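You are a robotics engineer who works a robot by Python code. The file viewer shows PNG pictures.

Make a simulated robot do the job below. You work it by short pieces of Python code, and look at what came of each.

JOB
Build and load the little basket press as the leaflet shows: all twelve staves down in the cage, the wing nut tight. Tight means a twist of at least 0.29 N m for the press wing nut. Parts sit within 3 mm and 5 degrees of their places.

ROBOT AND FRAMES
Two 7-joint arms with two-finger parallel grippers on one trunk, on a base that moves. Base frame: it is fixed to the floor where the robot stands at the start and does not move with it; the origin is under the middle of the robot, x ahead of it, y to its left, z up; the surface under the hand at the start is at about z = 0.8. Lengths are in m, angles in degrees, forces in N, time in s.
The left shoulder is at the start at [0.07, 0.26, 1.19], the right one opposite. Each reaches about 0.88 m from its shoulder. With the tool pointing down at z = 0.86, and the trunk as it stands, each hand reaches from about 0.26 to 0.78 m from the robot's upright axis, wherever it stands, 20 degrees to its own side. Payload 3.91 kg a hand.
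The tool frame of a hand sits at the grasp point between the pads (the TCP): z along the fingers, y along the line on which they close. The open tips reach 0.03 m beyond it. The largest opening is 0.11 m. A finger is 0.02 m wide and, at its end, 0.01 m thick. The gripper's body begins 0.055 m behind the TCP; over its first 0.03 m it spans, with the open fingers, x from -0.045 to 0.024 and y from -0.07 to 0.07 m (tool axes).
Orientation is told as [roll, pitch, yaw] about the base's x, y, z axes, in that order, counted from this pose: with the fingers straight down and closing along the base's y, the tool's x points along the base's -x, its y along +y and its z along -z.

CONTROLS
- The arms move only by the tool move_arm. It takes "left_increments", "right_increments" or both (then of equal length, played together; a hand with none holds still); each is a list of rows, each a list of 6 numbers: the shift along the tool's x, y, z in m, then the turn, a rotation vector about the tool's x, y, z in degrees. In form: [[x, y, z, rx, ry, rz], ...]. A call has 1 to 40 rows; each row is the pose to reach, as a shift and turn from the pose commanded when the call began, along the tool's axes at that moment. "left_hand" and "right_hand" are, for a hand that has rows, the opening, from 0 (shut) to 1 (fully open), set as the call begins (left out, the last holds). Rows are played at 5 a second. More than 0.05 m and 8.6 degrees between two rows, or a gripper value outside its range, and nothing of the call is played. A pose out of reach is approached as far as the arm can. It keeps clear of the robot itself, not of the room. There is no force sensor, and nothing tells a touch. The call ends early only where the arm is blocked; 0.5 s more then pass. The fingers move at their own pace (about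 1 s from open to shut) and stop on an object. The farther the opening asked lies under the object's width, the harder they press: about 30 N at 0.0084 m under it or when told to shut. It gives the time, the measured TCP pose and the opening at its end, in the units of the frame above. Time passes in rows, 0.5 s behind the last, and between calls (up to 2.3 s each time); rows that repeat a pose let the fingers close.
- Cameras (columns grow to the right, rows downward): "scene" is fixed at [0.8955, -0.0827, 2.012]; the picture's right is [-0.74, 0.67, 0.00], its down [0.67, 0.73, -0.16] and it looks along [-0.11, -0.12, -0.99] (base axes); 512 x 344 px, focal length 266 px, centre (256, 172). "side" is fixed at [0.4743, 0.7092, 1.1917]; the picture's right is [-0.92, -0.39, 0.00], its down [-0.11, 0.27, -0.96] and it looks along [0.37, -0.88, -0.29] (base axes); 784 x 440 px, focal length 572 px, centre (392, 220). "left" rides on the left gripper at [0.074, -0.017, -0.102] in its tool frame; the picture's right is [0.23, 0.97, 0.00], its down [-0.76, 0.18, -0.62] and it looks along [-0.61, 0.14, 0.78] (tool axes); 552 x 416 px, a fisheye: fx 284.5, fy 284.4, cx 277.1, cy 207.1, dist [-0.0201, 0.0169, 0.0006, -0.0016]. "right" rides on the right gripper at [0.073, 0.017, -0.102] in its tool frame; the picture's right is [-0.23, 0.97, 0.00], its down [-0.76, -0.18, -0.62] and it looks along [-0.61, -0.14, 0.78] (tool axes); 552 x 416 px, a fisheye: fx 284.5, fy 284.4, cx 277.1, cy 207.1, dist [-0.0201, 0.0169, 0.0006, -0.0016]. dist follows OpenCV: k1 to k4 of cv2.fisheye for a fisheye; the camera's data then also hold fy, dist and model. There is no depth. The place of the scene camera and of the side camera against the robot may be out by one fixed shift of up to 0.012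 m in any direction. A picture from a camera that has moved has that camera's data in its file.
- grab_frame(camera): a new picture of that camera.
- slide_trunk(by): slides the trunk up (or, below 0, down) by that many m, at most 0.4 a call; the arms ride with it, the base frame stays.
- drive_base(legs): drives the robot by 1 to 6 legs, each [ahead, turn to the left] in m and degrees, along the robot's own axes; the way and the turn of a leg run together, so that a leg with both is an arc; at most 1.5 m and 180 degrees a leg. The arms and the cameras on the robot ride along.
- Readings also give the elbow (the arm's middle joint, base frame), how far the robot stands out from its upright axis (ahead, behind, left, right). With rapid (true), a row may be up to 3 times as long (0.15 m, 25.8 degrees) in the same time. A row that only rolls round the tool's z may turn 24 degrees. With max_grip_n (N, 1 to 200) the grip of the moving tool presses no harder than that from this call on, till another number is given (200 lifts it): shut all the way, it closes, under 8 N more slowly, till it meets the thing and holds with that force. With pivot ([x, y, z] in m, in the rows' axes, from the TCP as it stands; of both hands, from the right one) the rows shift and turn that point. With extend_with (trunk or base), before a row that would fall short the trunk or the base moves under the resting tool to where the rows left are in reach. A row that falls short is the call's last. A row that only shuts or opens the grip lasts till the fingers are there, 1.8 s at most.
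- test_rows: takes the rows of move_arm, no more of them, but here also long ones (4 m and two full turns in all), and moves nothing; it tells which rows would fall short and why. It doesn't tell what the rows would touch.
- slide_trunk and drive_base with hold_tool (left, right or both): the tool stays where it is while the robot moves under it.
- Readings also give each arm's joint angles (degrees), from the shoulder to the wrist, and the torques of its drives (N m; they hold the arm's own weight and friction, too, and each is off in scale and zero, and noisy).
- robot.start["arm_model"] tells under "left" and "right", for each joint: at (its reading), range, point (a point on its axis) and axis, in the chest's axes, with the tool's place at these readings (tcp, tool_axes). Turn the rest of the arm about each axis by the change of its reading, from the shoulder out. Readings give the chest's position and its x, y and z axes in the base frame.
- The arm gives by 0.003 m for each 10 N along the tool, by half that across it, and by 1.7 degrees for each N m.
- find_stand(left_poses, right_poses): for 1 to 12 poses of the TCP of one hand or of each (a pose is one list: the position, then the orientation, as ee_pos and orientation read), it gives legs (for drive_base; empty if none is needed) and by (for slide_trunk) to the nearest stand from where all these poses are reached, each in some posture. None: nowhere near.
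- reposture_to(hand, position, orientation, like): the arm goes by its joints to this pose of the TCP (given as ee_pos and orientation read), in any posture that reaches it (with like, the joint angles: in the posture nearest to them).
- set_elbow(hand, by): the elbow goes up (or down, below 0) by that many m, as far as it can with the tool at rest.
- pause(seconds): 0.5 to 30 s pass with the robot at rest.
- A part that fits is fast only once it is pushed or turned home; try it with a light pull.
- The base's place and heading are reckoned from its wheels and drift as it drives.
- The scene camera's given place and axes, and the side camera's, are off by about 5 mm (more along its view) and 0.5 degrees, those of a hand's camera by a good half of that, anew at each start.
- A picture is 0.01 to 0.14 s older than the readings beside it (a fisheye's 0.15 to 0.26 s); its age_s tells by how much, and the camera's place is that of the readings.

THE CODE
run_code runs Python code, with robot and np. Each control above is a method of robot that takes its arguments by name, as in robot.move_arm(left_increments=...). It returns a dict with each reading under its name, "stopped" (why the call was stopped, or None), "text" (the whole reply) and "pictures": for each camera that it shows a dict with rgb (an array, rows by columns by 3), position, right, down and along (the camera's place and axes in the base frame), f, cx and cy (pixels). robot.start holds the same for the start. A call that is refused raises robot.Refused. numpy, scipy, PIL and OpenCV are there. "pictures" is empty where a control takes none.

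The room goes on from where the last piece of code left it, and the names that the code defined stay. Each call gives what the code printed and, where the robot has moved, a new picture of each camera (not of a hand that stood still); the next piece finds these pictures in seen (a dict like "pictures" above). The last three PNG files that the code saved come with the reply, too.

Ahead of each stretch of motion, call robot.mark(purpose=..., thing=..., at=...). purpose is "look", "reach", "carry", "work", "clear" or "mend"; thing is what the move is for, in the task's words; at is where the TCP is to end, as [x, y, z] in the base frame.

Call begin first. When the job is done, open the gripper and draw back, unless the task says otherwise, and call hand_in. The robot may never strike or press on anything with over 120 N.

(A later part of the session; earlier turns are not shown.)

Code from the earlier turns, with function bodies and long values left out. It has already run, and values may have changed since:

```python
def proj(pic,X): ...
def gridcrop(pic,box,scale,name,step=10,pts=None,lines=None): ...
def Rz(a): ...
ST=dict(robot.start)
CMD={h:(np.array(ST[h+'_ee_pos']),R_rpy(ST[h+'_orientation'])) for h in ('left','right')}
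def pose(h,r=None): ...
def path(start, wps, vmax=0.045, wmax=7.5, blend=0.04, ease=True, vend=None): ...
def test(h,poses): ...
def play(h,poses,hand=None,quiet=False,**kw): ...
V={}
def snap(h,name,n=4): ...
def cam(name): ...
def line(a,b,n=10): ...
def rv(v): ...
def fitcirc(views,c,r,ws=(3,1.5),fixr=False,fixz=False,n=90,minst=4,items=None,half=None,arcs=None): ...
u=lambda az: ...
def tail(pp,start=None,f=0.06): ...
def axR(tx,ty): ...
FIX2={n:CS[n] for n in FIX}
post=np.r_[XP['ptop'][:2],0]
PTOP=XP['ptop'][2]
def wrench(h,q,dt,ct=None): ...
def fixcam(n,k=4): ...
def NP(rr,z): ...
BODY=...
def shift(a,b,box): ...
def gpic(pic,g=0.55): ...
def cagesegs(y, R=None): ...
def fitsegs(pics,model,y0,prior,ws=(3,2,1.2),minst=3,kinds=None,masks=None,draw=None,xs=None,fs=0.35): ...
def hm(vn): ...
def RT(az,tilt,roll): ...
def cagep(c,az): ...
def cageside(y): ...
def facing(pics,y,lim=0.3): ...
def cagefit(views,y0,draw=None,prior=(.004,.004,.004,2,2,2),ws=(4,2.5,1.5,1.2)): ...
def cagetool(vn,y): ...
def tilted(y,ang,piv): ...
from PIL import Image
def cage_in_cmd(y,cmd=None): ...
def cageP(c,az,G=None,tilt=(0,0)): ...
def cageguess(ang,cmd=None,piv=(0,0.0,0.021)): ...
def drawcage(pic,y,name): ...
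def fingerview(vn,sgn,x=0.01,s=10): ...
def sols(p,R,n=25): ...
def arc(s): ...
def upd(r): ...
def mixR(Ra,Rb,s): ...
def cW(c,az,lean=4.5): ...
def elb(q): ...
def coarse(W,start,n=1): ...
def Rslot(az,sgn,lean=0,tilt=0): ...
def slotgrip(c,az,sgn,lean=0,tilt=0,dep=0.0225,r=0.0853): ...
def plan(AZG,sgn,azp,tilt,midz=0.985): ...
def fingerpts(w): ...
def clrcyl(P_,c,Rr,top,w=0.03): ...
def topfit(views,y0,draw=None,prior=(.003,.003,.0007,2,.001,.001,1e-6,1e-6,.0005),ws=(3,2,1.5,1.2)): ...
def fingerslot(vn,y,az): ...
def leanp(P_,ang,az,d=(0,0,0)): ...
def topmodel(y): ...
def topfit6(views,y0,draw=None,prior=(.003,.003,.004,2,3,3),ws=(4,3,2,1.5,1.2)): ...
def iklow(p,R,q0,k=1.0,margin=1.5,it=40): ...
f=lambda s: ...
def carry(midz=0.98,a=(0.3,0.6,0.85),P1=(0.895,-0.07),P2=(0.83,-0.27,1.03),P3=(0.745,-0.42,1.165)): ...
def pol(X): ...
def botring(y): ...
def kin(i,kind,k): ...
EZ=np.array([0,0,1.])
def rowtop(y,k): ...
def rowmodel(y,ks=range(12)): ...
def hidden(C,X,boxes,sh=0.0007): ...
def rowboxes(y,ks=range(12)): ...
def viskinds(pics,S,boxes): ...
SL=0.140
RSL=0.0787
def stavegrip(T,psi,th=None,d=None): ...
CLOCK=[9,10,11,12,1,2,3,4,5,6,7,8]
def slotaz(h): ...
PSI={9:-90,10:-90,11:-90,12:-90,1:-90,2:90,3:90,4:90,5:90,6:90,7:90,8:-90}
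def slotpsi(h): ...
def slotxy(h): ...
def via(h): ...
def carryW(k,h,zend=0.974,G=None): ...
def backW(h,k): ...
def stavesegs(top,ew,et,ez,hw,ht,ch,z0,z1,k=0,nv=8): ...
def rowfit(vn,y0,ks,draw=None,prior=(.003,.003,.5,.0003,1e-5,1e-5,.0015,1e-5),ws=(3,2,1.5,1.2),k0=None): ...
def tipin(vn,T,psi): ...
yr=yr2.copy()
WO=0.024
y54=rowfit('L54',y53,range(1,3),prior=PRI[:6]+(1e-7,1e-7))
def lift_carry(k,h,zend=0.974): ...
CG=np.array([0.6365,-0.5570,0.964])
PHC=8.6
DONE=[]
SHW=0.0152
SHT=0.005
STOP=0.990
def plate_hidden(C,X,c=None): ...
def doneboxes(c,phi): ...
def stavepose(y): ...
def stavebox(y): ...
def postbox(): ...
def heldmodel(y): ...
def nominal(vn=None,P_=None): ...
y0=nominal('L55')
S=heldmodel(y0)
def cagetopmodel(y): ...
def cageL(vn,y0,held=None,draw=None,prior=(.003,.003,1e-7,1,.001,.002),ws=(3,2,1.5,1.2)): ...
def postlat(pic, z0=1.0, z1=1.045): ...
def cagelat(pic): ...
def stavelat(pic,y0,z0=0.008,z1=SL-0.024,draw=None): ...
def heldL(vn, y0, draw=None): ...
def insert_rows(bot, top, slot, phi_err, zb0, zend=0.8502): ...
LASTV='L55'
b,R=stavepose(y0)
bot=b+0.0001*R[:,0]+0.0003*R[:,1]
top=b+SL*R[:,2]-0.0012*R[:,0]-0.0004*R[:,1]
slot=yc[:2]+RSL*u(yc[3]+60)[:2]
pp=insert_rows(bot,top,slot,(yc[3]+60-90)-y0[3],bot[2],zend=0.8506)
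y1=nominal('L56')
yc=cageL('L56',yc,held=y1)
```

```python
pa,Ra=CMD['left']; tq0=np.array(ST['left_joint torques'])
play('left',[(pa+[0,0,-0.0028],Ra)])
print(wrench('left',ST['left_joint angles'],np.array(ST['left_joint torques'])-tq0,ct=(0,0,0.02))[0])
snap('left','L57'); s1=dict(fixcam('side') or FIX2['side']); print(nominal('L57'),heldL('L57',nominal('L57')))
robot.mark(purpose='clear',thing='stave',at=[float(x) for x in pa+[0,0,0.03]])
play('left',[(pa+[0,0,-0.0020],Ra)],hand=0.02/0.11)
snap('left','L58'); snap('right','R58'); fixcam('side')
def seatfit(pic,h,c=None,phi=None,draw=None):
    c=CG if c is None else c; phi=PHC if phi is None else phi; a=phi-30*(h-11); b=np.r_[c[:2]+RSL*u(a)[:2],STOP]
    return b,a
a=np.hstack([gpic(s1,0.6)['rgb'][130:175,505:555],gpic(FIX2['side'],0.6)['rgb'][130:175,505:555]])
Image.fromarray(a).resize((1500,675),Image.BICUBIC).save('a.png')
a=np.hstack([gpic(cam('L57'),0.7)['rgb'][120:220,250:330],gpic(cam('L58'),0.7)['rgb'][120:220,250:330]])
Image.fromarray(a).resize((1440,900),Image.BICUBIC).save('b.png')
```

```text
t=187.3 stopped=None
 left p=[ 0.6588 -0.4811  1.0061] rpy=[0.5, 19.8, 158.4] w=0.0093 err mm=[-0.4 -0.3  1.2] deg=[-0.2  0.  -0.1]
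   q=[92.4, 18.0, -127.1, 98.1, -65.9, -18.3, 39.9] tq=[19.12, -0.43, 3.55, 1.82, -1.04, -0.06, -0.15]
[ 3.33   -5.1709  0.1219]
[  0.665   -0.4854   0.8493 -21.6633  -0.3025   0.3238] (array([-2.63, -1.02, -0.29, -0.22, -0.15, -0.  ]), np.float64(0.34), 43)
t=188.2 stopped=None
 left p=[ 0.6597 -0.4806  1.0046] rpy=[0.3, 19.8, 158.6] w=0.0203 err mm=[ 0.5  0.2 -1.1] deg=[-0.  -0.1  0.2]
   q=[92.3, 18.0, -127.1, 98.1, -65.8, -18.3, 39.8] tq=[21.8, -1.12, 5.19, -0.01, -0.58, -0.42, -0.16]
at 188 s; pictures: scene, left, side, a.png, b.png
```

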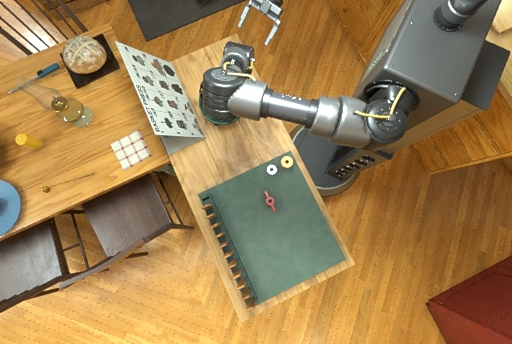

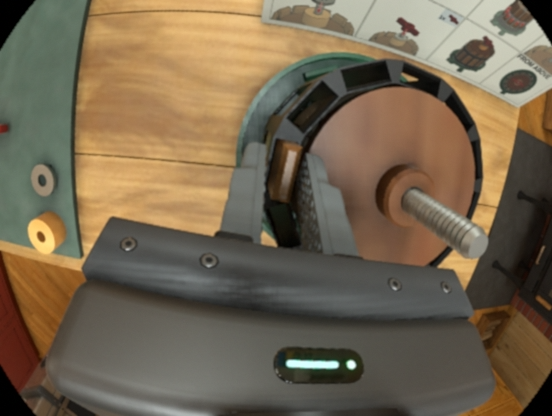

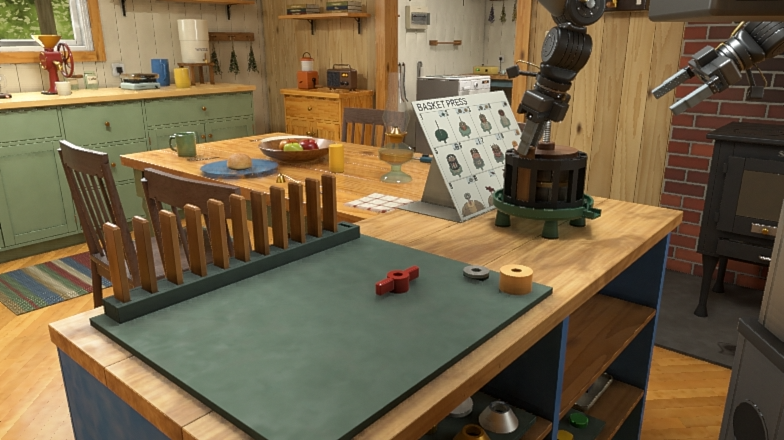

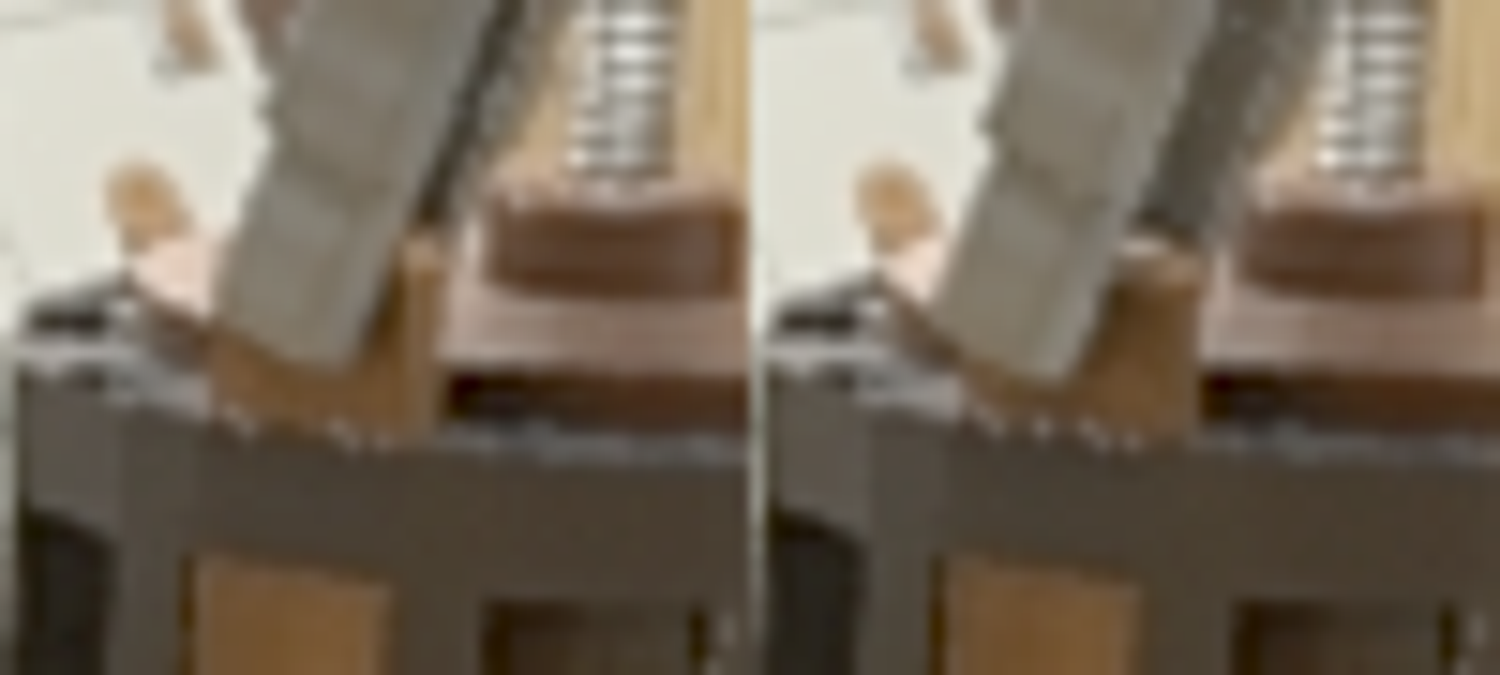

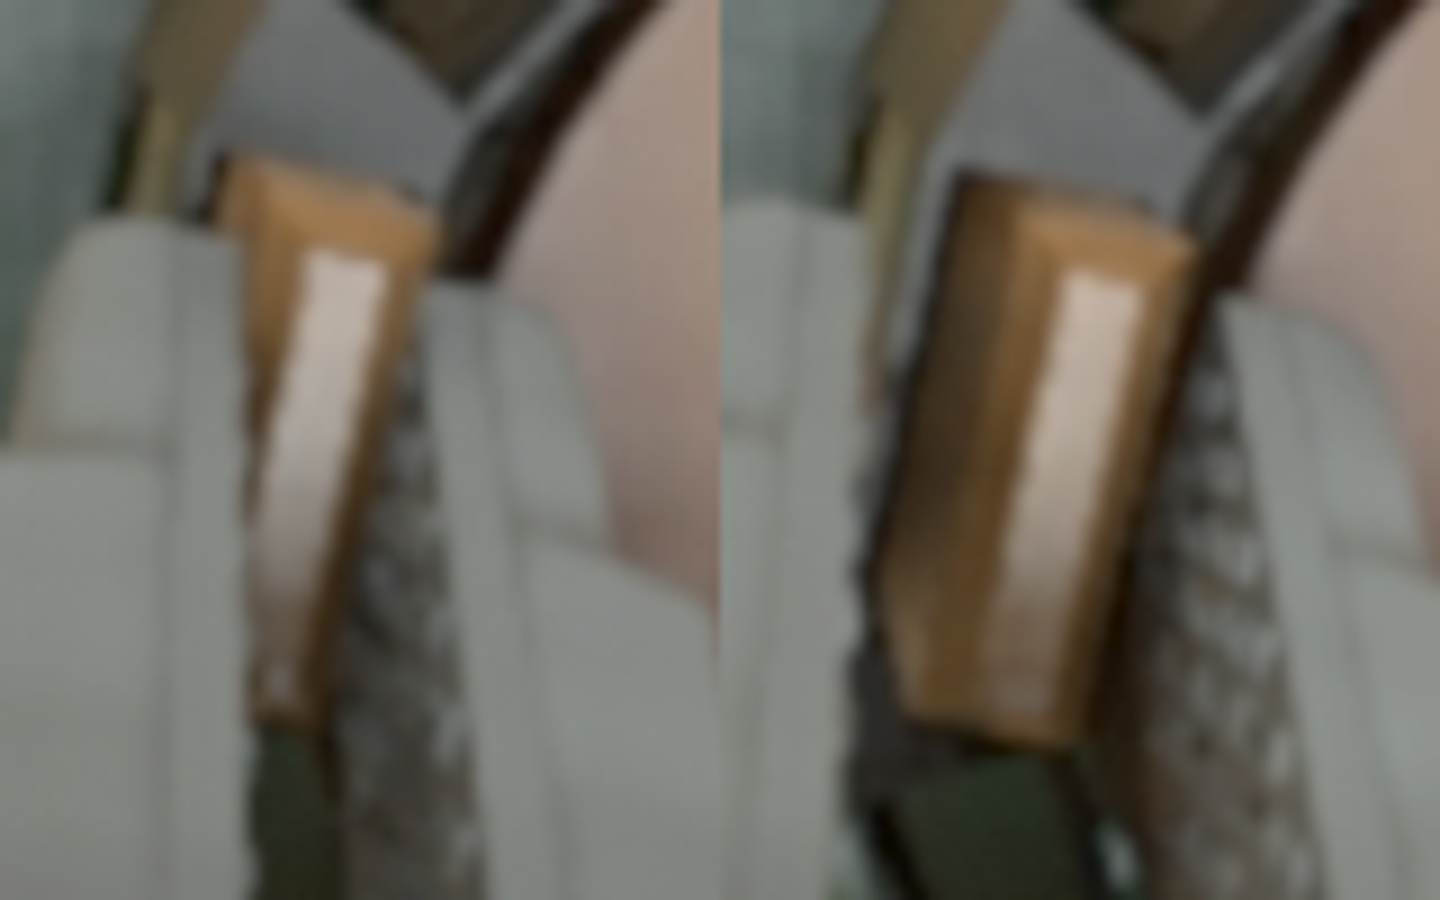

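```python
DONE=[9]; CG=np.array([0.6365,-0.5569,0.964]); PHC=8.5
yr[:2]=y54[:2]; yr[2]=-17.7
def stavepts(P_):
    b,R=stavepose(nominal(P_=P_)); return np.array([b+a*SHW*R[:,0]+c*SHT*R[:,1]+z*R[:,2] for a in(-1,0,1) for c in(-1,1) for z in(0,0.02,0.04,0.06,0.08,0.11,0.14)])
def dense(pp,start,n=4):
    out=[]
    for a,b in zip([start]+pp[:-1],pp): out+=[(a[0]+(b[0]-a[0])*s,mixR(a[1],b[1],s)) for s in np.arange(1,n+1)/n]
    return out
def boxdist(X,box): c0,B,hs=box; return np.linalg.norm(np.maximum(np.abs((X-c0)@B)-hs,0),axis=1).min()
LN=np.cross(np.array([0.143,-0.04,0.267]),u(-107.8)); LN/=np.linalg.norm(LN); LU=np.array([0.143,-0.04,0.267]); LU/=np.linalg.norm(LU)
LEAF=(np.array([0.808,-0.505,0.80])+0.153*LU+0.18*u(-107.8),np.c_[LU,np.cross(LN,LU),LN],np.array([0.155,0.185,0.004]))
def clear(pp,start,held,done=None,rack=(),w=0.024):
    m=dict(post=9,plate=9,staves=9,leaf=9,rack=9); old=list(DONE)
    if done is not None: DONE[:]=done
    bx=doneboxes(CG,PHC); DONE[:]=old; rb=rowboxes(yr,rack)
    for P_ in dense(pp,start):
        X=P_[0]+np.vstack([BODY,fingerpts(w)])@P_[1].T
        if held: X=np.vstack([X,stavepts(P_)])
        rr=np.linalg.norm(X[:,:2]-CG[:2],axis=1); cyl=lambda r,z:np.hypot(np.maximum(rr-r,0),np.maximum(X[:,2]-z,0)).min()
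        m['post']=min(m['post'],cyl(0.007,PTOP),cyl(0.017,0.99)); m['plate']=min(m['plate'],cyl(0.0665,0.974),cyl(0.09,0.964))
        m['staves']=min([m['staves']]+[boxdist(X,b) for b in bx]); m['leaf']=min(m['leaf'],boxdist(X,LEAF)); m['rack']=min([m['rack']]+[boxdist(X,b) for b in rb])
    return {k:int(round(v*1e3)) for k,v in m.items() if v<9}
def via(h):
    return {1:[(0.072,-15)],2:[(0.056,-25)],3:[(0.046,-30)],4:[(0.05,135)],5:[(0.058,128)],6:[(0.07,115)]}.get(h,[]) and [CG[:2]+r*u(a)[:2] for r,a in {1:[(0.072,-15)],2:[(0.056,-25)],3:[(0.046,-30)],4:[(0.05,135)],5:[(0.058,128)],6:[(0.07,115)]}[h]]
def back_rows(start,h,k):
    pa,Ra=start; ex=[(pa+[0,0,d],Ra) for d in (0.005,0.019)]
    W=backW(h,k); W[0]=(pa+[0,0,0.038],Ra); g=W[-1]
    pp=ex+path(ex[-1],W[:-1],vmax=0.047,wmax=8.2,blend=0.02,vend=0.6)
    return pp[:-1]+[(g[0]+[0,0,d],g[1]) for d in (0.026,0.014,0.005,0.0004,0)]
def carry_rows(start,k,h,zend=0.974):
    pa,Ra=start; W=carryW(k,h,zend); ex=[(pa+[0,0,d],Ra) for d in (0.003,0.013,0.031)]
    W[0]=(pa+[0,0,0.05],Ra); W[1]=(W[1][0]+[0,0,0.012],W[1][1])
    return ex+tail(path(ex[-1],W,vmax=0.047,wmax=8.2,blend=0.022,vend=0.25))
cur=CMD['left']
for k in range(1,12):
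    h=CLOCK[k]; p1=back_rows(cur,CLOCK[k-1],k); p2=carry_rows(p1[-1],k,h)
    print(k,h,len(p1),clear(p1[2:-4],p1[1],False,CLOCK[:k],range(k,12)),len(p2),clear(p2[3:],p2[2],True,CLOCK[:k],range(k+1,12),w=0.01))
    cur=stavegrip(np.r_[slotxy(h),0.99],slotpsi(h))
```

```text
1 10 17 {'post': 37, 'plate': 23, 'staves': 9, 'leaf': 162, 'rack': 15} 17 {'post': 57, 'plate': 7, 'staves': 9, 'leaf': 130, 'rack': 31}
2 11 18 {'post': 38, 'plate': 23, 'staves': 9, 'leaf': 159, 'rack': 15} 18 {'post': 57, 'plate': 7, 'staves': 7, 'leaf': 115, 'rack': 31}
3 12 19 {'post': 38, 'plate': 23, 'staves': 9, 'leaf': 137, 'rack': 15} 21 {'post': 57, 'plate': 7, 'staves': 5, 'leaf': 114, 'rack': 31}
4 1 21 {'post': 38, 'plate': 23, 'staves': 10, 'leaf': 128, 'rack': 15} 24 {'post': 48, 'plate': 7, 'staves': 6, 'leaf': 120, 'rack': 31}
5 2 24 {'post': 38, 'plate': 23, 'staves': 10, 'leaf': 128, 'rack': 15} 27 {'post': 30, 'plate': 7, 'staves': 6, 'leaf': 131, 'rack': 31}
6 3 27 {'post': 23, 'plate': 23, 'staves': 9, 'leaf': 129, 'rack': 15} 24 {'post': 18, 'plate': 7, 'staves': 7, 'leaf': 130, 'rack': 31}
7 4 25 {'post': 6, 'plate': 23, 'staves': 9, 'leaf': 150, 'rack': 15} 25 {'post': 20, 'plate': 7, 'staves': 9, 'leaf': 172, 'rack': 31}
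8 5 26 {'post': 16, 'plate': 23, 'staves': 9, 'leaf': 167, 'rack': 15} 26 {'post': 28, 'plate': 7, 'staves': 9, 'leaf': 176, 'rack': 31}
9 6 26 {'post': 26, 'plate': 23, 'staves': 9, 'leaf': 174, 'rack': 15} 26 {'post': 41, 'plate': 7, 'staves': 9, 'leaf': 180, 'rack': 31}
10 7 27 {'post': 37, 'plate': 23, 'staves': 9, 'leaf': 170, 'rack': 15} 27 {'post': 56, 'plate': 7, 'staves': 9, 'leaf': 185, 'rack': 31}
11 8 29 {'post': 38, 'plate': 23, 'staves': 10, 'leaf': 166, 'rack': 15} 30 {'post': 57, 'plate': 7, 'staves': 8, 'leaf': 184}
at 188 s; pictures: none, as the robot has not moved
```

```python
VIA={1:[(0.074,-12)],2:[(0.068,-15)],3:[(0.068,0),(0.062,-60)],4:[(0.064,118),(0.062,172)],5:[(0.066,128)],6:[(0.072,115)]}
def via(h): return [CG[:2]+r*u(a)[:2] for r,a in VIA.get(h,[])]
def carryW(k,h,zend=0.974):
    T=rowtop(yr,k); p0_=yr[2]; p1=slotpsi(h); f=lambda s:p0_+(p1-p0_)*s; s=slotxy(h); vv=via(h); g=stavegrip
    A=T+[0,0,0.042]; B=A-0.05*u(p0_)+[0,0,0.006]-0.01*u(p0_+90)
    first=vv[0] if vv else s; dirn=np.array([0.86,-0.30])-first; dirn/=np.linalg.norm(dirn)
    t=np.linspace(0,0.3,300); pts=first+t[:,None]*dirn; E=pts[np.argmax(np.linalg.norm(pts-CG[:2],axis=1)>0.125)]
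    W=[g(A,p0_),g(B,f(0.03))]
    if k>=3: W.append(g([0.915,-0.20,1.02],f(0.3)))
    W+=[g(np.r_[E,1.010+SL],f(0.85 if not vv else 0.75))]+[g(np.r_[v,1.012+SL],f(0.9+0.04*i)) for i,v in enumerate(vv)]+[g(np.r_[s,1.012+SL],p1),g(np.r_[s,zend+SL],p1)]
    return W
def backW(h,k):
    T=rowtop(yr,k); p0_=slotpsi(h); p1=yr[2]; f=lambda s:p0_+(p1-p0_)*s; s=slotxy(h); vv=via(h)[::-1]
    W=[stavegrip(np.r_[s,1.025],p0_)]+[stavegrip(np.r_[v,1.03],f(0.05+0.06*i)) for i,v in enumerate(vv)]
    W+=[stavegrip([0.80,-0.37,1.025],f(0.5))]
    W+=[stavegrip(T+[0,0,0.045]-0.025*u(p1),p1),stavegrip(T+[0,0,0.026],p1),stavegrip(T,p1)]
    return W
cur=CMD['left']
for k in range(1,12):
    h=CLOCK[k]; p1=back_rows(cur,CLOCK[k-1],k); p2=carry_rows(p1[-1],k,h)
    a=clear(p1[2:-4],p1[1],False,CLOCK[:k],range(k,12)); b=clear(p2[3:],p2[2],True,CLOCK[:k],range(k+1,12),w=0.01); print(h,(a['post'],a['staves'],b['post'],b['staves']),end=' ')
    cur=stavegrip(np.r_[slotxy(h),0.99],slotpsi(h))
print()
NV=[58]
def nv(): NV[0]+=1; return NV[0]
def brief(tag):
    p,R=pose('left'); print(tag,'t=%.0f'%ST['time_s'],'err',np.round((p-CMD['left'][0])*1e3,1),'w',ST['left_width'],'q',np.round(ST['left_joint angles']).astype(int).tolist(),ST['stopped'] or '')
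    assert not ST['stopped']
def go_pick(hprev,k):
    global yr
    pp=back_rows(CMD['left'],hprev,k); t=test('left',pp); assert t.startswith('every'),t
    robot.mark(purpose='reach',thing='stave',at=[float(x) for x in pp[-1][0]])
    play('left',pp,hand=WO/0.11,quiet=True); brief('at stave %d'%k)
    vn='L%d'%nv(); snap('left',vn); ks=list(range(k,min(12,k+3)))
    y=rowfit(vn,yr,ks,prior=(.003,.003,.3,1e-7,1e-7,1e-7,1e-7,1e-7),k0=k,ws=(4,3,2,1.5,1.2),draw=['pick.png']); d=tipin(vn,rowtop(y,k),yr[2]); print(' tip-top',d)
    return vn,y,d
def close(d):
    pa,Ra=CMD['left']; psi=yr[2]; c=(-(d[0]-1.1)*u(psi)-d[1]*u(psi+90)-(d[2]+11.0)*EZ*0.7)*1e-3
    assert np.abs(c).max()<0.004
    play('left',[(pa+c,Ra)]*2,hand=0.0,max_grip_n=15,quiet=True); brief('closed'); assert 0.008<ST['left_width']<0.012
def go_carry(k,h):
    pp=carry_rows(CMD['left'],k,h); seat=stavegrip(np.r_[slotxy(h),0.988],slotpsi(h))
    t=test('left',pp+path(pp[-1],[seat],vmax=0.05,ease=False)); assert t.startswith('every'),t
    robot.mark(purpose='carry',thing='stave',at=[float(x) for x in seat[0]])
    play('left',pp,quiet=True); brief('over slot %d'%h)
def measure(h,new=True):
    global LASTV,MS
    if new: n=nv(); LASTV='L%d'%n; snap('left',LASTV); snap('right','R%d'%n); fixcam('side')
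    y0=nominal(LASTV); yc=cageL(LASTV,np.r_[CG,PHC],held=y0,draw=['cage.png']); o,e,n_=heldL(LASTV,y0,draw=['held.png']); print(' held',o[:5],e,n_)
    b,R=stavepose(y0); bot=b+1e-3*(o[0]*R[:,0]+o[2]*R[:,1]); top=b+SL*R[:,2]+1e-3*(o[1]*R[:,0]+o[3]*R[:,1])
    a=yc[3]-30*(h-11); slot=yc[:2]+RSL*u(a)[:2]; ps=slotpsi(h); ew,et=u(ps)[:2],u(ps+90)[:2]
    f=lambda X:np.round(1e3*np.array([(X[:2]-slot)@ew,(X[:2]-slot)@et]),1)
    pe=(a+PSI[h]-y0[3]+180)%360-180
    print(' bottom-slot (w,t)',f(bot),'top-slot',f(top),'turn %.1f'%pe,'z %.4f'%bot[2])
    for nm,pic in (('right',cam('R'+LASTV[1:])),('side',FIX2['side'])):
        try:
            ys,lat,e,n_=stavelat(pic,y0,z0=0.024); cl=cagelat(pic)[0][0]; s0=np.r_[slotxy(h),0]
            print('  %s lat(w,t)=(%.2f,%.2f): bottom %.1f (left says %.1f) top %.1f (left %.1f) e=%.2f n=%d'%(nm,lat[:2]@ew,lat[:2]@et,1e3*((b-s0)@lat+ys[0]-cl),1e3*(bot[:2]-slot)@lat[:2],1e3*((b+SL*R[:,2]-s0)@lat+ys[1]-cl),1e3*(top[:2]-slot)@lat[:2],e,n_))
        except Exception as ex: print('  ',nm,'failed')
    MS=dict(bot=bot,top=top,slot=slot,pe=pe,yc=yc,h=h)
def montage(names,H=620,out='m.png'):
    ims=[Image.open(n).convert('RGB') if isinstance(n,str) else Image.fromarray(n) for n in names]
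    ims=[np.array(i.resize((int(i.width*H/i.height),H),Image.BICUBIC)) for i in ims]
    import os
    for n in names:
        if isinstance(n,str): os.remove(n)
    Image.fromarray(np.hstack(ims)).save(out)
vn,y,d=go_pick(9,1)
close(d); go_carry(1,10); measure(10)
montage(['pick.png','cage.png','held.png'],H=520)
```

```text
10 (37, 9, 57, 9) 11 (38, 9, 57, 8) 12 (38, 9, 57, 8) 1 (38, 10, 51, 8) 2 (38, 9, 39, 8) 3 (29, 9, 32, 8) 4 (20, 9, 32, 9) 5 (29, 9, 36, 9) 6 (31, 9, 45, 9) 7 (38, 9, 57, 9) 8 (38, 10, 57, 8) 
at stave 1 t=192 err [-0.9 -0.9  1.1] w 0.0241 q [84, 75, -124, 92, -43, -22, -22] 
row L59 shift a,b,z mm [-1.4 -0.9 -0. ] dir -17.36 pitch 0.0418 0.38 62
 tip-top [  1.3  -0.3 -10.4]
closed t=194 err [-1.  -0.   0.5] w 0.0092 q [84, 75, -124, 92, -43, -22, -22] 
over slot 10 t=198 err [-0.5 -0.4  0.2] w 0.0092 q [105, 31, -119, 107, -68, -14, 4] 
 cageL L60 [ 0.6369 -0.557   0.964   8.3806  0.0153  0.0851] 0.09 103
 held [-0.18 -0.62  0.8  -0.21 -0.2 ] 0.16 50
 bottom-slot (w,t) [-0.9 -0.4] top-slot [-1.1 -1. ] turn 0.1 z 0.9738
  right lat(w,t)=(-0.91,0.42): bottom 0.4 (left says 0.7) top 0.5 (left 0.6) e=0.03 n=63
  side lat(w,t)=(0.47,0.88): bottom -1.9 (left says -0.8) top -1.8 (left -1.4) e=0.16 n=63
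at 198 s; pictures: scene, left, side, m.png
```

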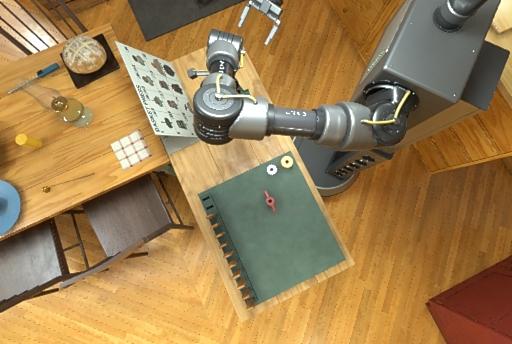

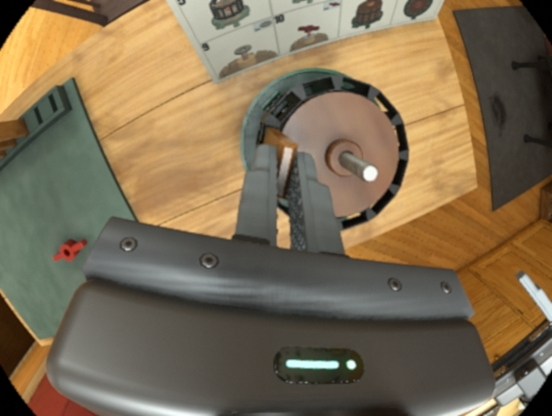

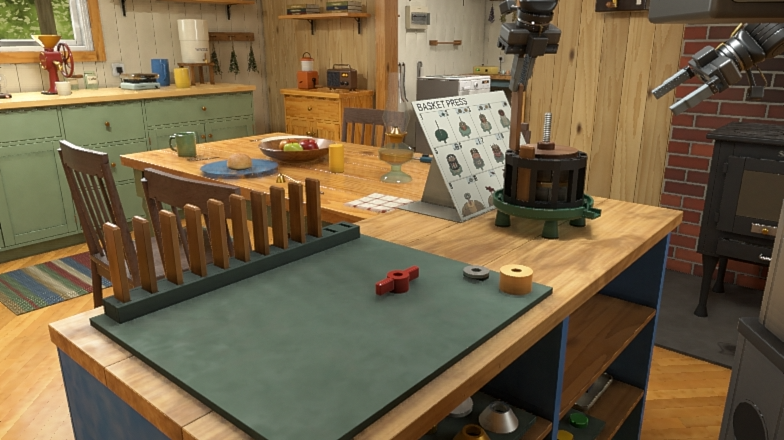

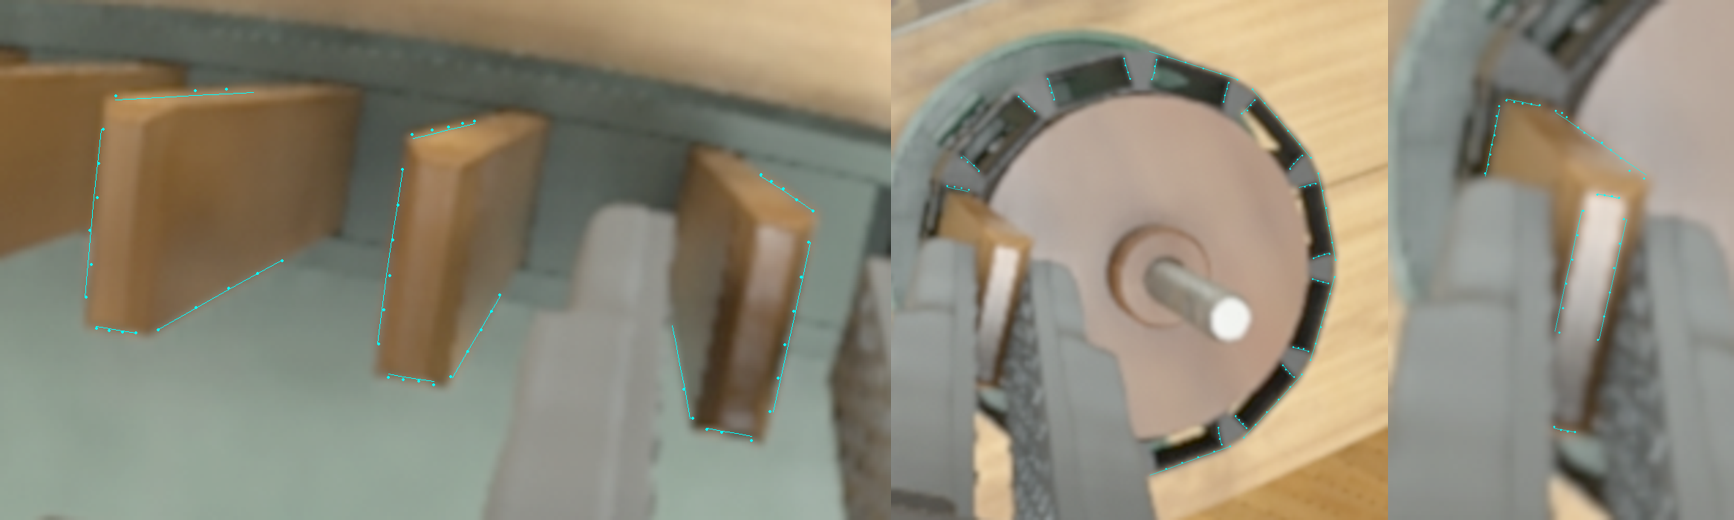

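```python
def insert(extra=(0,0),zend=0.8496):
    m=MS; h=m['h']; pa,Ra=CMD['left']; v=V[LASTV]; sh=pa-v['p']; bot,top=m['bot'],m['top']; n=(top-bot)/np.linalg.norm(top-bot)
    dR=Rz(m['pe'])@rv(0.8*np.cross(n,EZ)); b=bot+sh; ps=slotpsi(h); corr=(m['slot']-bot[:2])+1e-3*(extra[0]*u(ps)+extra[1]*u(ps+90))[:2]
    assert np.abs(corr).max()<0.005 and abs(m['pe'])<2
    def P(zb,s):
        Rs=mixR(np.eye(3),dR,s); tb=np.r_[b[:2]+corr*s,zb]; return (tb+Rs@(pa-b),Rs@Ra)
    zs=[b[2]-0.0015,0.9675,0.961,0.951,0.935,0.913,0.893,0.878,0.867,0.858,0.8522,zend+0.0002,zend]
    pp=[P(z,0.7 if i==0 else 1) for i,z in enumerate(zs)]; t=test('left',pp); assert t.startswith('every'),t
    robot.mark(purpose='work',thing='stave',at=[float(x) for x in pp[-1][0]])
    play('left',pp,quiet=True); brief('seated %d'%h)
    vn='L%d'%nv(); snap('left',vn); a=gpic(cam(LASTV),0.7); b_=gpic(cam(vn),0.7)
    s=shift(a,b_,(277,143,297,190)); print(' slip px',np.round(s,2))
    e=(pose('left')[0]-CMD['left'][0])*1e3
    return vn,e,s
def release(h):
    pa,Ra=CMD['left']; robot.mark(purpose='clear',thing='stave',at=[float(x) for x in pa+[0,0,0.035]])
    play('left',[(pa+[0,0,0.0008],Ra)],hand=WO/0.11,quiet=True); DONE.append(h); print(' released',ST['left_width'])
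def cycle(k,extra=(0,0)):
    h=CLOCK[k]; vn,e,s=insert(extra); ims=[gpic(cam(vn),0.7)['rgb'][100:230,235:365]]
    assert np.abs(e).max()<3.2 and np.abs(s).max()<1.6,'check'
    release(h)
    vn,y,d=go_pick(h,k+1); close(d); go_carry(k+1,CLOCK[k+1]); measure(CLOCK[k+1])
    montage(ims+['pick.png','cage.png','held.png'],H=400)
cycle(1,(0,0.4))
```

```text
seated 10 t=200 err [-0.8 -1.5  0.6] w 0.0092 q [90, 29, -122, 98, -56, -24, -4] 
Traceback (most recent call last):
  File "code133", line 24, in <module>
    cycle(1,(0,0.4))
    ~~~~~^^^^^^^^^^^
  File "code133", line 19, in cycle
    h=CLOCK[k]; vn,e,s=insert(extra); ims=[gpic(cam(vn),0.7)['rgb'][100:230,235:365]]
                       ~~~~~~^^^^^^^
  File "code133", line 12, in insert
    s=shift(a,b_,(277,143,297,190)); print(' slip px',np.round(s,2))
                                                      ~~~~~~~~^^^^^
ValueError: setting an array element with a sequence. The requested array has an inhomogeneous shape after 1 dimensions. The detected shape was (2,) + inhomogeneous part.
at 200 s; pictures: scene, left, side
```

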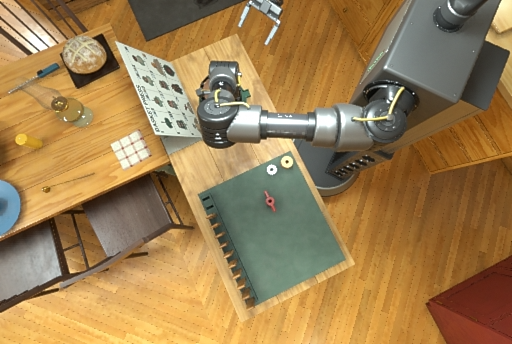

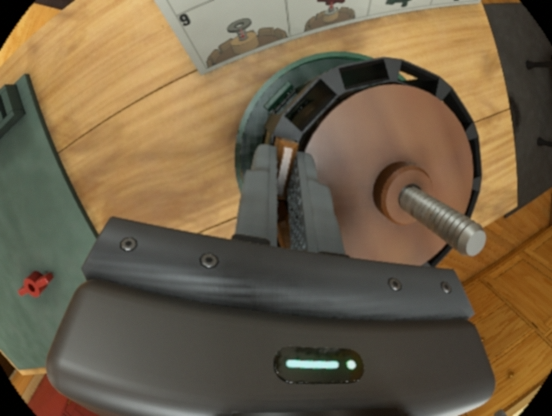

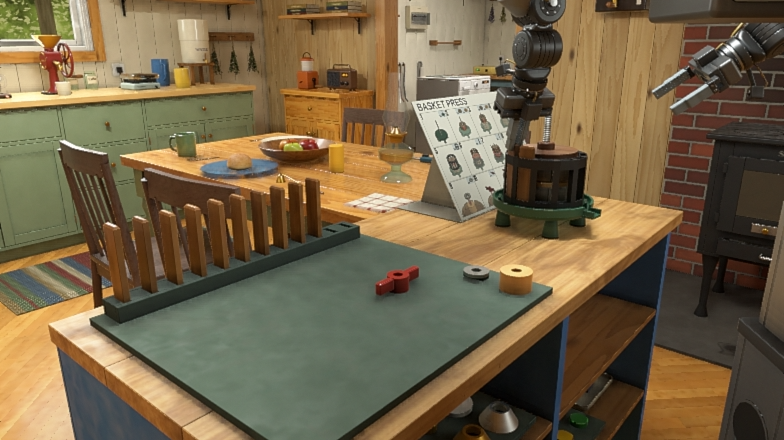

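```python
def slip(v0,v1):
    r=shift(gpic(cam(v0),0.7),gpic(cam(v1),0.7),(279,143,297,190)); s=np.array(r[0],float); print(' slip px',np.round(s,2),r[1]); return s
def insert(extra=(0,0),zend=0.8496):
    m=MS; h=m['h']; pa,Ra=CMD['left']; v=V[LASTV]; sh=pa-v['p']; bot,top=m['bot'],m['top']; n=(top-bot)/np.linalg.norm(top-bot)
    dR=Rz(m['pe'])@rv(0.8*np.cross(n,EZ)); b=bot+sh; ps=slotpsi(h); corr=(m['slot']-bot[:2])+1e-3*(extra[0]*u(ps)+extra[1]*u(ps+90))[:2]
    assert np.abs(corr).max()<0.005 and abs(m['pe'])<2
    def P(zb,s):
        Rs=mixR(np.eye(3),dR,s); tb=np.r_[b[:2]+corr*s,zb]; return (tb+Rs@(pa-b),Rs@Ra)
    zs=[b[2]-0.0015,0.9675,0.961,0.951,0.935,0.913,0.893,0.878,0.867,0.858,0.8522,zend+0.0002,zend]
    pp=[P(z,0.7 if i==0 else 1) for i,z in enumerate(zs)]; t=test('left',pp); assert t.startswith('every'),t
    robot.mark(purpose='work',thing='stave',at=[float(x) for x in pp[-1][0]])
    play('left',pp,quiet=True); brief('seated %d'%h)
    vn='L%d'%nv(); snap('left',vn)
    return vn,(pose('left')[0]-CMD['left'][0])*1e3,slip(LASTV,vn)
s=slip('L60','L61'); assert np.abs(s).max()<1.6
release(10); vn,y,d=go_pick(10,2); close(d); go_carry(2,11); measure(11)
montage(['pick.png','cage.png','held.png'],H=400)
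```

```text
slip px [-0.12  0.2 ] 0.995
 released 0.0242
at stave 2 t=205 err [0.  0.3 0.8] w 0.0242 q [82, 80, -123, 92, -41, -20, -28] 
row L62 shift a,b,z mm [-1.8  0.2  0. ] dir -17.40 pitch 0.0418 0.29 61
 tip-top [  2.7  -0.1 -10.8]
closed t=206 err [ 0.1 -0.6  0. ] w 0.0093 q [82, 80, -123, 93, -41, -21, -28] 
over slot 11 t=210 err [-1.3 -0.2  0.2] w 0.0093 q [97, 39, -105, 98, -65, -11, -42] 
 cageL L63 [ 0.6363 -0.5575  0.964   8.4505  0.0153  0.0851] 0.17 103
 held [ 0.99  0.2   1.16 -0.    0.55] 0.22 50
 bottom-slot (w,t) [ 0.1 -0.5] top-slot [-0.7 -1. ] turn -0.3 z 0.9745
  right lat(w,t)=(-1.00,-0.00): bottom 0.4 (left says -0.1) top 0.4 (left 0.7) e=0.13 n=63
  side lat(w,t)=(-0.04,1.00): bottom -1.5 (left says -0.5) top -1.7 (left -1.0) e=0.12 n=61
at 210 s; pictures: scene, left, side, m.png
```

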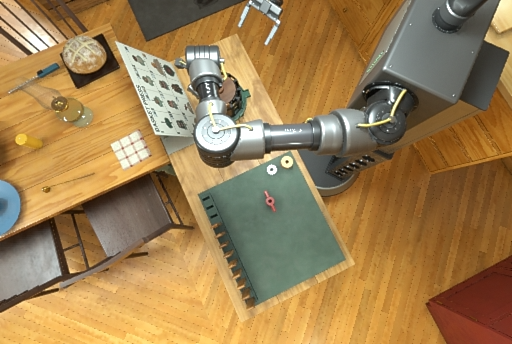

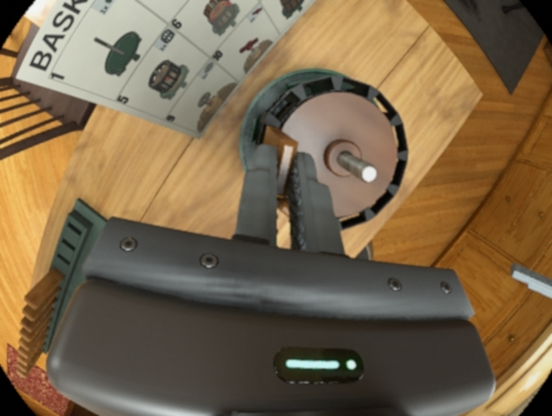

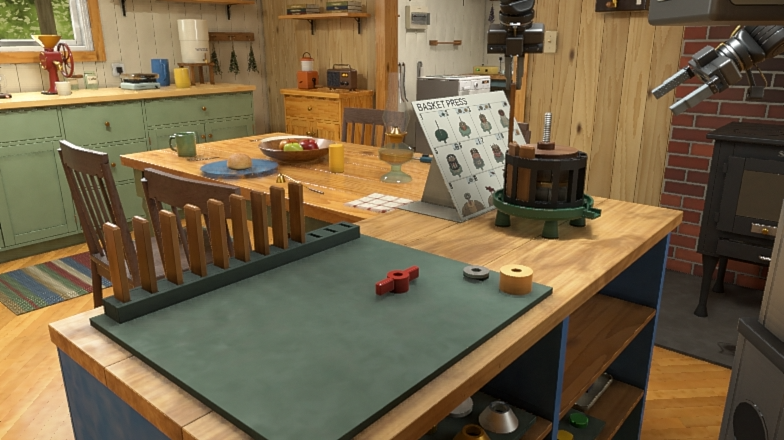

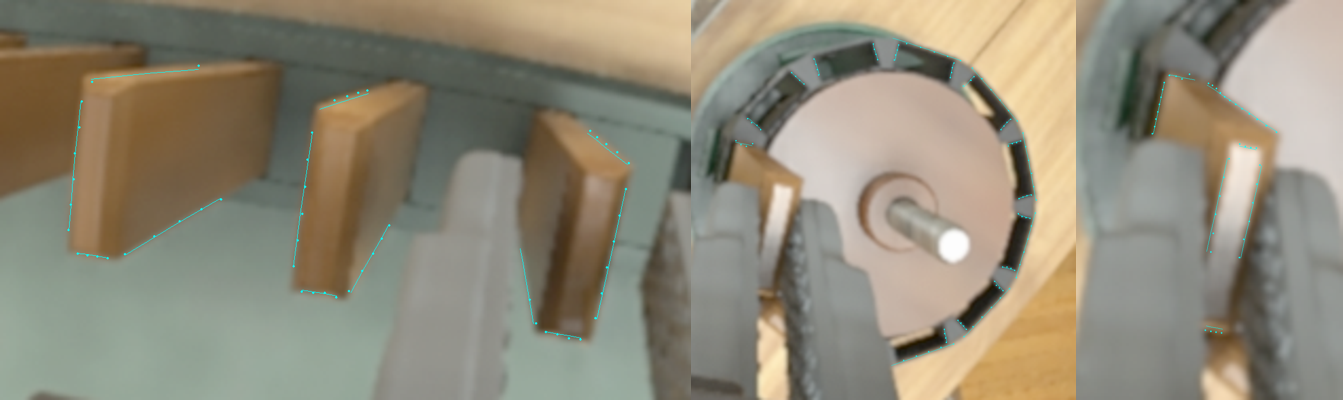

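```python
yr[:2]+=-0.0008*u(yr[2])[:2]
cycle(2,(0,0.4))
```

```text
seated 11 t=213 err [-1.2  0.1  0.7] w 0.0093 q [83, 36, -109, 89, -51, -18, -52] 
 slip px [-0.11  0.07] 0.995
 released 0.0242
at stave 3 t=218 err [-0.9 -0.6  0.6] w 0.0242 q [72, 86, -113, 93, -39, -20, -34] 
row L65 shift a,b,z mm [-1.2  0.3 -0. ] dir -17.12 pitch 0.0418 0.34 59
 tip-top [  1.2  -1.4 -10.4]
closed t=219 err [-0.3 -0.9 -0.2] w 0.0098 q [72, 86, -113, 93, -38, -20, -34] 
over slot 12 t=223 err [ 0.5 -0.3  0.9] w 0.0092 q [95, 36, -104, 83, -60, 3, -82] 
 cageL L66 [ 0.637  -0.5572  0.964   8.5109  0.0152  0.0853] 0.17 99
 held [ 0.92 -1.58  0.67 -0.19 -0.16] 0.17 47
 bottom-slot (w,t) [1.1 0.2] top-slot [-1.6 -0.6] turn 0.0 z 0.9752
  right lat(w,t)=(-0.91,-0.42): bottom 2.1 (left says -1.1) top 0.8 (left 1.7) e=0.03 n=63
  side lat(w,t)=(-0.53,0.85): bottom -0.5 (left says -0.4) top -0.8 (left 0.4) e=0.13 n=63
at 223 s; pictures: scene, left, side, m.png
```

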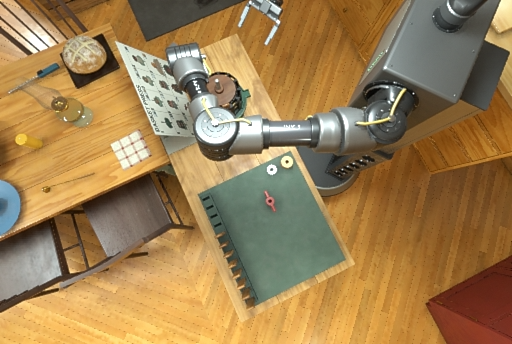

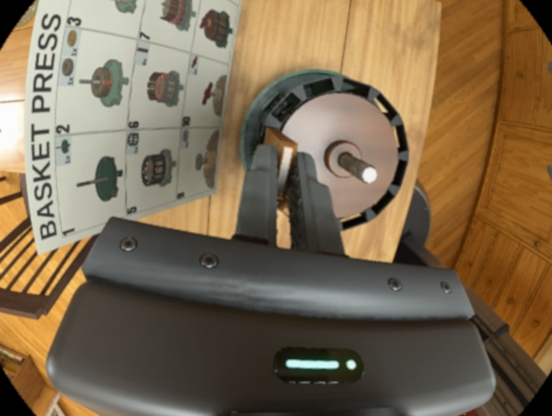

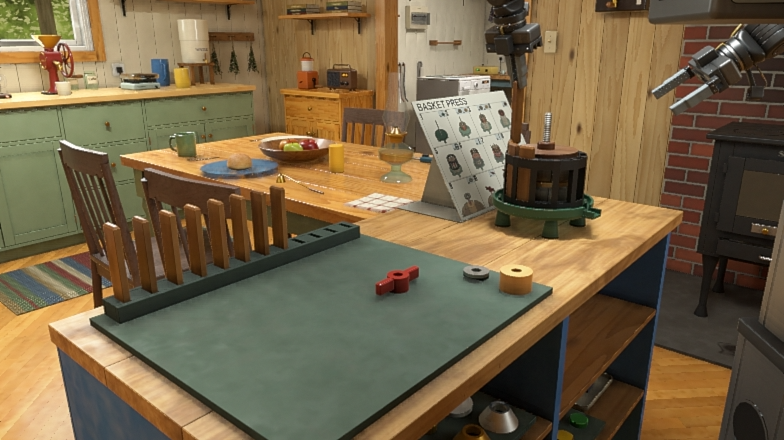

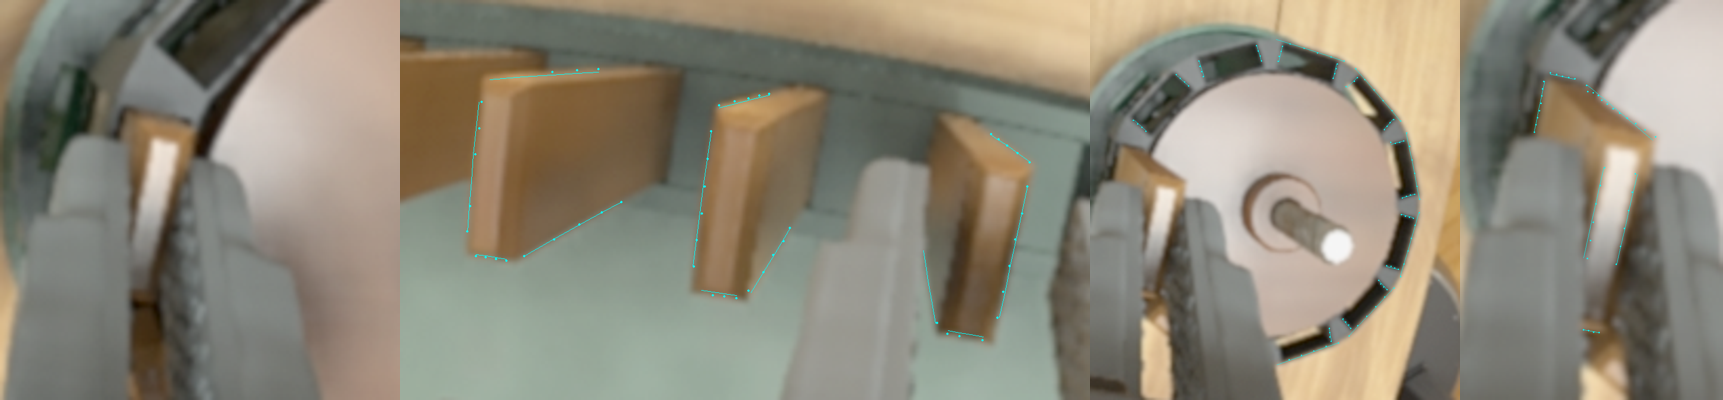

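```python
y0=nominal(LASTV); print(stavelat(cam('R'+LASTV[1:]),y0,z0=0.02,draw=['r.png']),cagelat(cam('R'+LASTV[1:]))[0],postlat(cam('R'+LASTV[1:]))[0])
ims=[np.array(Image.fromarray(gpic(cam(v),0.7)['rgb'][115:165,252:302]).resize((600,600),Image.BICUBIC)) for v in ('L60','L63',LASTV)]
montage(ims+['r.png'],H=560)
```

```text
(array([ 0.0017,  0.0004, -0.0007]), array([-0.06  ,  0.9982,  0.    ]), np.float64(0.020698156020824858), 63) [-0.0005 -0.0033] [0.0003 0.0069]
at 223 s; pictures: none, as the robot has not moved
```

```python
im=Image.open('m.png'); print(im.size); im.resize((1600,int(im.height*1600/im.width)),Image.BICUBIC).save('a.png')
```

```text
(2016, 560)
at 223 s; pictures: a.png
```

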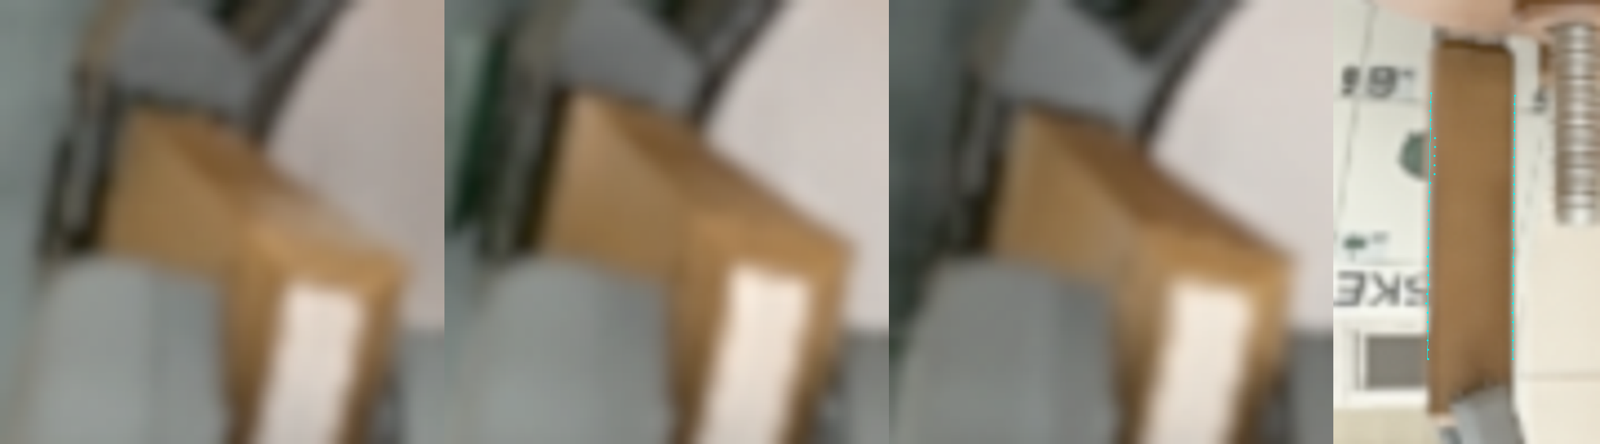

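```python
def heldL(vn,y0,draw=None):
    b,R=stavepose(y0); ew,et,ez=R.T; pic=cam(vn); a=pic['rgb'].astype(float); ch=np.clip((a[...,0]-a[...,2])*2.5+20,0,255); pc=dict(pic); pc['rgb']=np.repeat((255*(ch/255)**(1/0.6))[...,None],3,2).astype(np.uint8)
    def m(y):
        B=b+y[0]*ew+y[2]*et+y[4]*ez; T=b+SL*ez+y[1]*ew+y[3]*et+y[4]*ez; e3=(T-B)/np.linalg.norm(T-B); hw=SHW+y[5]
        return [('v',0,line(T+hw*ew-SHT*et-.008*e3,B+hw*ew-SHT*et+.02*e3,12)),
                ('bw',0,line(B+hw*ew-.5*SHT*et+.0045*e3,B+hw*ew+.6*SHT*et+.0045*e3,6)),
                ('bt',0,line(B+SHT*et+.8*hw*ew+.0045*e3,B+SHT*et-0.1*hw*ew+.0045*e3,8)),
                ('t1',0,line(T+.0025*et+.7*hw*ew,T+.0025*et-.1*hw*ew,6)),('t2',0,line(T-.0025*et+.7*hw*ew,T-.0025*et-.1*hw*ew,6)),
                ('t3',0,line(T-.0012*et+(hw-.0025)*ew,T+.0012*et+(hw-.0025)*ew,4))]
    y,e,n=fitsegs([pc,pic],m,[0,-0.0005,0,0,0,0],[.002,.002,.001,.0003,1e-7,1e-7],ws=(3,2,1.5),minst=2,kinds=lambda i,kind,k:(i==0)==(kind in('v','bw','bt')),draw=draw); return (y*1e3).round(2),round(e,2),n
for v in ('L55','L60','L63','L66'): print(v,heldL(v,nominal(v)))
def measure(h,new=True):
    global LASTV,MS
    if new: n=nv(); LASTV='L%d'%n; snap('left',LASTV); snap('right','R%d'%n); fixcam('side')
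    y0=nominal(LASTV); yc=cageL(LASTV,np.r_[CG,PHC],held=y0,draw=['cage.png']); o,e,n_=heldL(LASTV,y0,draw=['held.png',None])
    b,R=stavepose(y0); bot=b+1e-3*(o[0]*R[:,0]+o[2]*R[:,1]); top=b+SL*R[:,2]+1e-3*(o[1]*R[:,0]+o[3]*R[:,1])
    a=yc[3]-30*(h-11); slot=yc[:2]+RSL*u(a)[:2]; ps=slotpsi(h); ew,et=u(ps)[:2],u(ps+90)[:2]; E=np.array([ew,et])
    f=lambda X:1e3*E@(X[:2]-slot); pe=(a+PSI[h]-y0[3]+180)%360-180
    print(' held',o[:4],'left: bottom',f(bot).round(1),'top',f(top).round(1),'turn %.1f'%pe,'z %.4f'%bot[2])
    A=[np.array([1,0])/.7,np.array([0,1])/.7]; rb=list(f(bot)/.7); rt=list(f(top)/.7)
    for nm,pic,sg,bias in (('right',cam('R'+LASTV[1:]),0.6,0.2),('side',FIX2['side'],1.0,-0.6)):
        try:
            ys,lat,e,n_=stavelat(pic,y0,z0=0.024); cl=cagelat(pic)[0][0]; s0=np.r_[slotxy(h),0]; l=E@lat[:2]
            mb=1e3*((b-s0)@lat+ys[0]-cl)-bias; mt=1e3*((b+SL*R[:,2]-s0)@lat+ys[1]-cl)-bias; ok=abs(mb-l@f(bot))<3 and abs(mt-l@f(top))<2.5 and e<0.3 and abs(ys[2])<0.0015
            print('  %s (%.2f,%.2f): bottom %.1f (left %.1f) top %.1f (left %.1f) e=%.2f'%(nm,*l,mb,l@f(bot),mt,l@f(top),e),'' if ok else 'NOT USED')
            if ok: A.append(l/sg); rb.append(mb/sg); rt.append(mt/sg)
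        except Exception as ex: print('  ',nm,'failed')
    xb=np.linalg.lstsq(np.array(A),np.array(rb),rcond=None)[0]; xt=np.linalg.lstsq(np.array(A),np.array(rt),rcond=None)[0]; print(' fused bottom',xb.round(1),'top',xt.round(1))
    bot[:2]=slot+1e-3*xb@E; top[:2]=slot+1e-3*xt@E
    MS=dict(bot=bot,top=top,slot=slot,pe=pe,yc=yc,h=h)
measure(12,False); montage(['cage.png','held.png'],H=380)
```

```text
L55 (array([ 0.46, -1.05,  0.6 , -0.18, -0.  , -0.  ]), np.float64(0.12), 47)
L60 (array([-0.04, -0.64,  0.47, -0.11, -0.  ,  0.  ]), np.float64(0.14), 48)
L63 (array([ 1.37, -0.25,  0.89, -0.04, -0.  ,  0.  ]), np.float64(0.17), 48)
L66 (array([-0.34, -0.39,  0.31, -0.14, -0.  ,  0.  ]), np.float64(0.12), 46)
 cageL L66 [ 0.637  -0.5572  0.964   8.5109  0.0152  0.0853] 0.17 99
 held [-0.34 -0.39  0.31 -0.14] left: bottom [-0.2 -0.2] top [-0.4 -0.5] turn 0.0 z 0.9752
  right (-0.91,-0.42): bottom 1.9 (left 0.2) top 0.6 (left 0.6) e=0.03 
  side (-0.53,0.85): bottom 0.1 (left -0.1) top -0.2 (left -0.2) e=0.13 
 fused bottom [-1.  -0.6] top [-0.4 -0.5]
at 223 s; pictures: m.png
```

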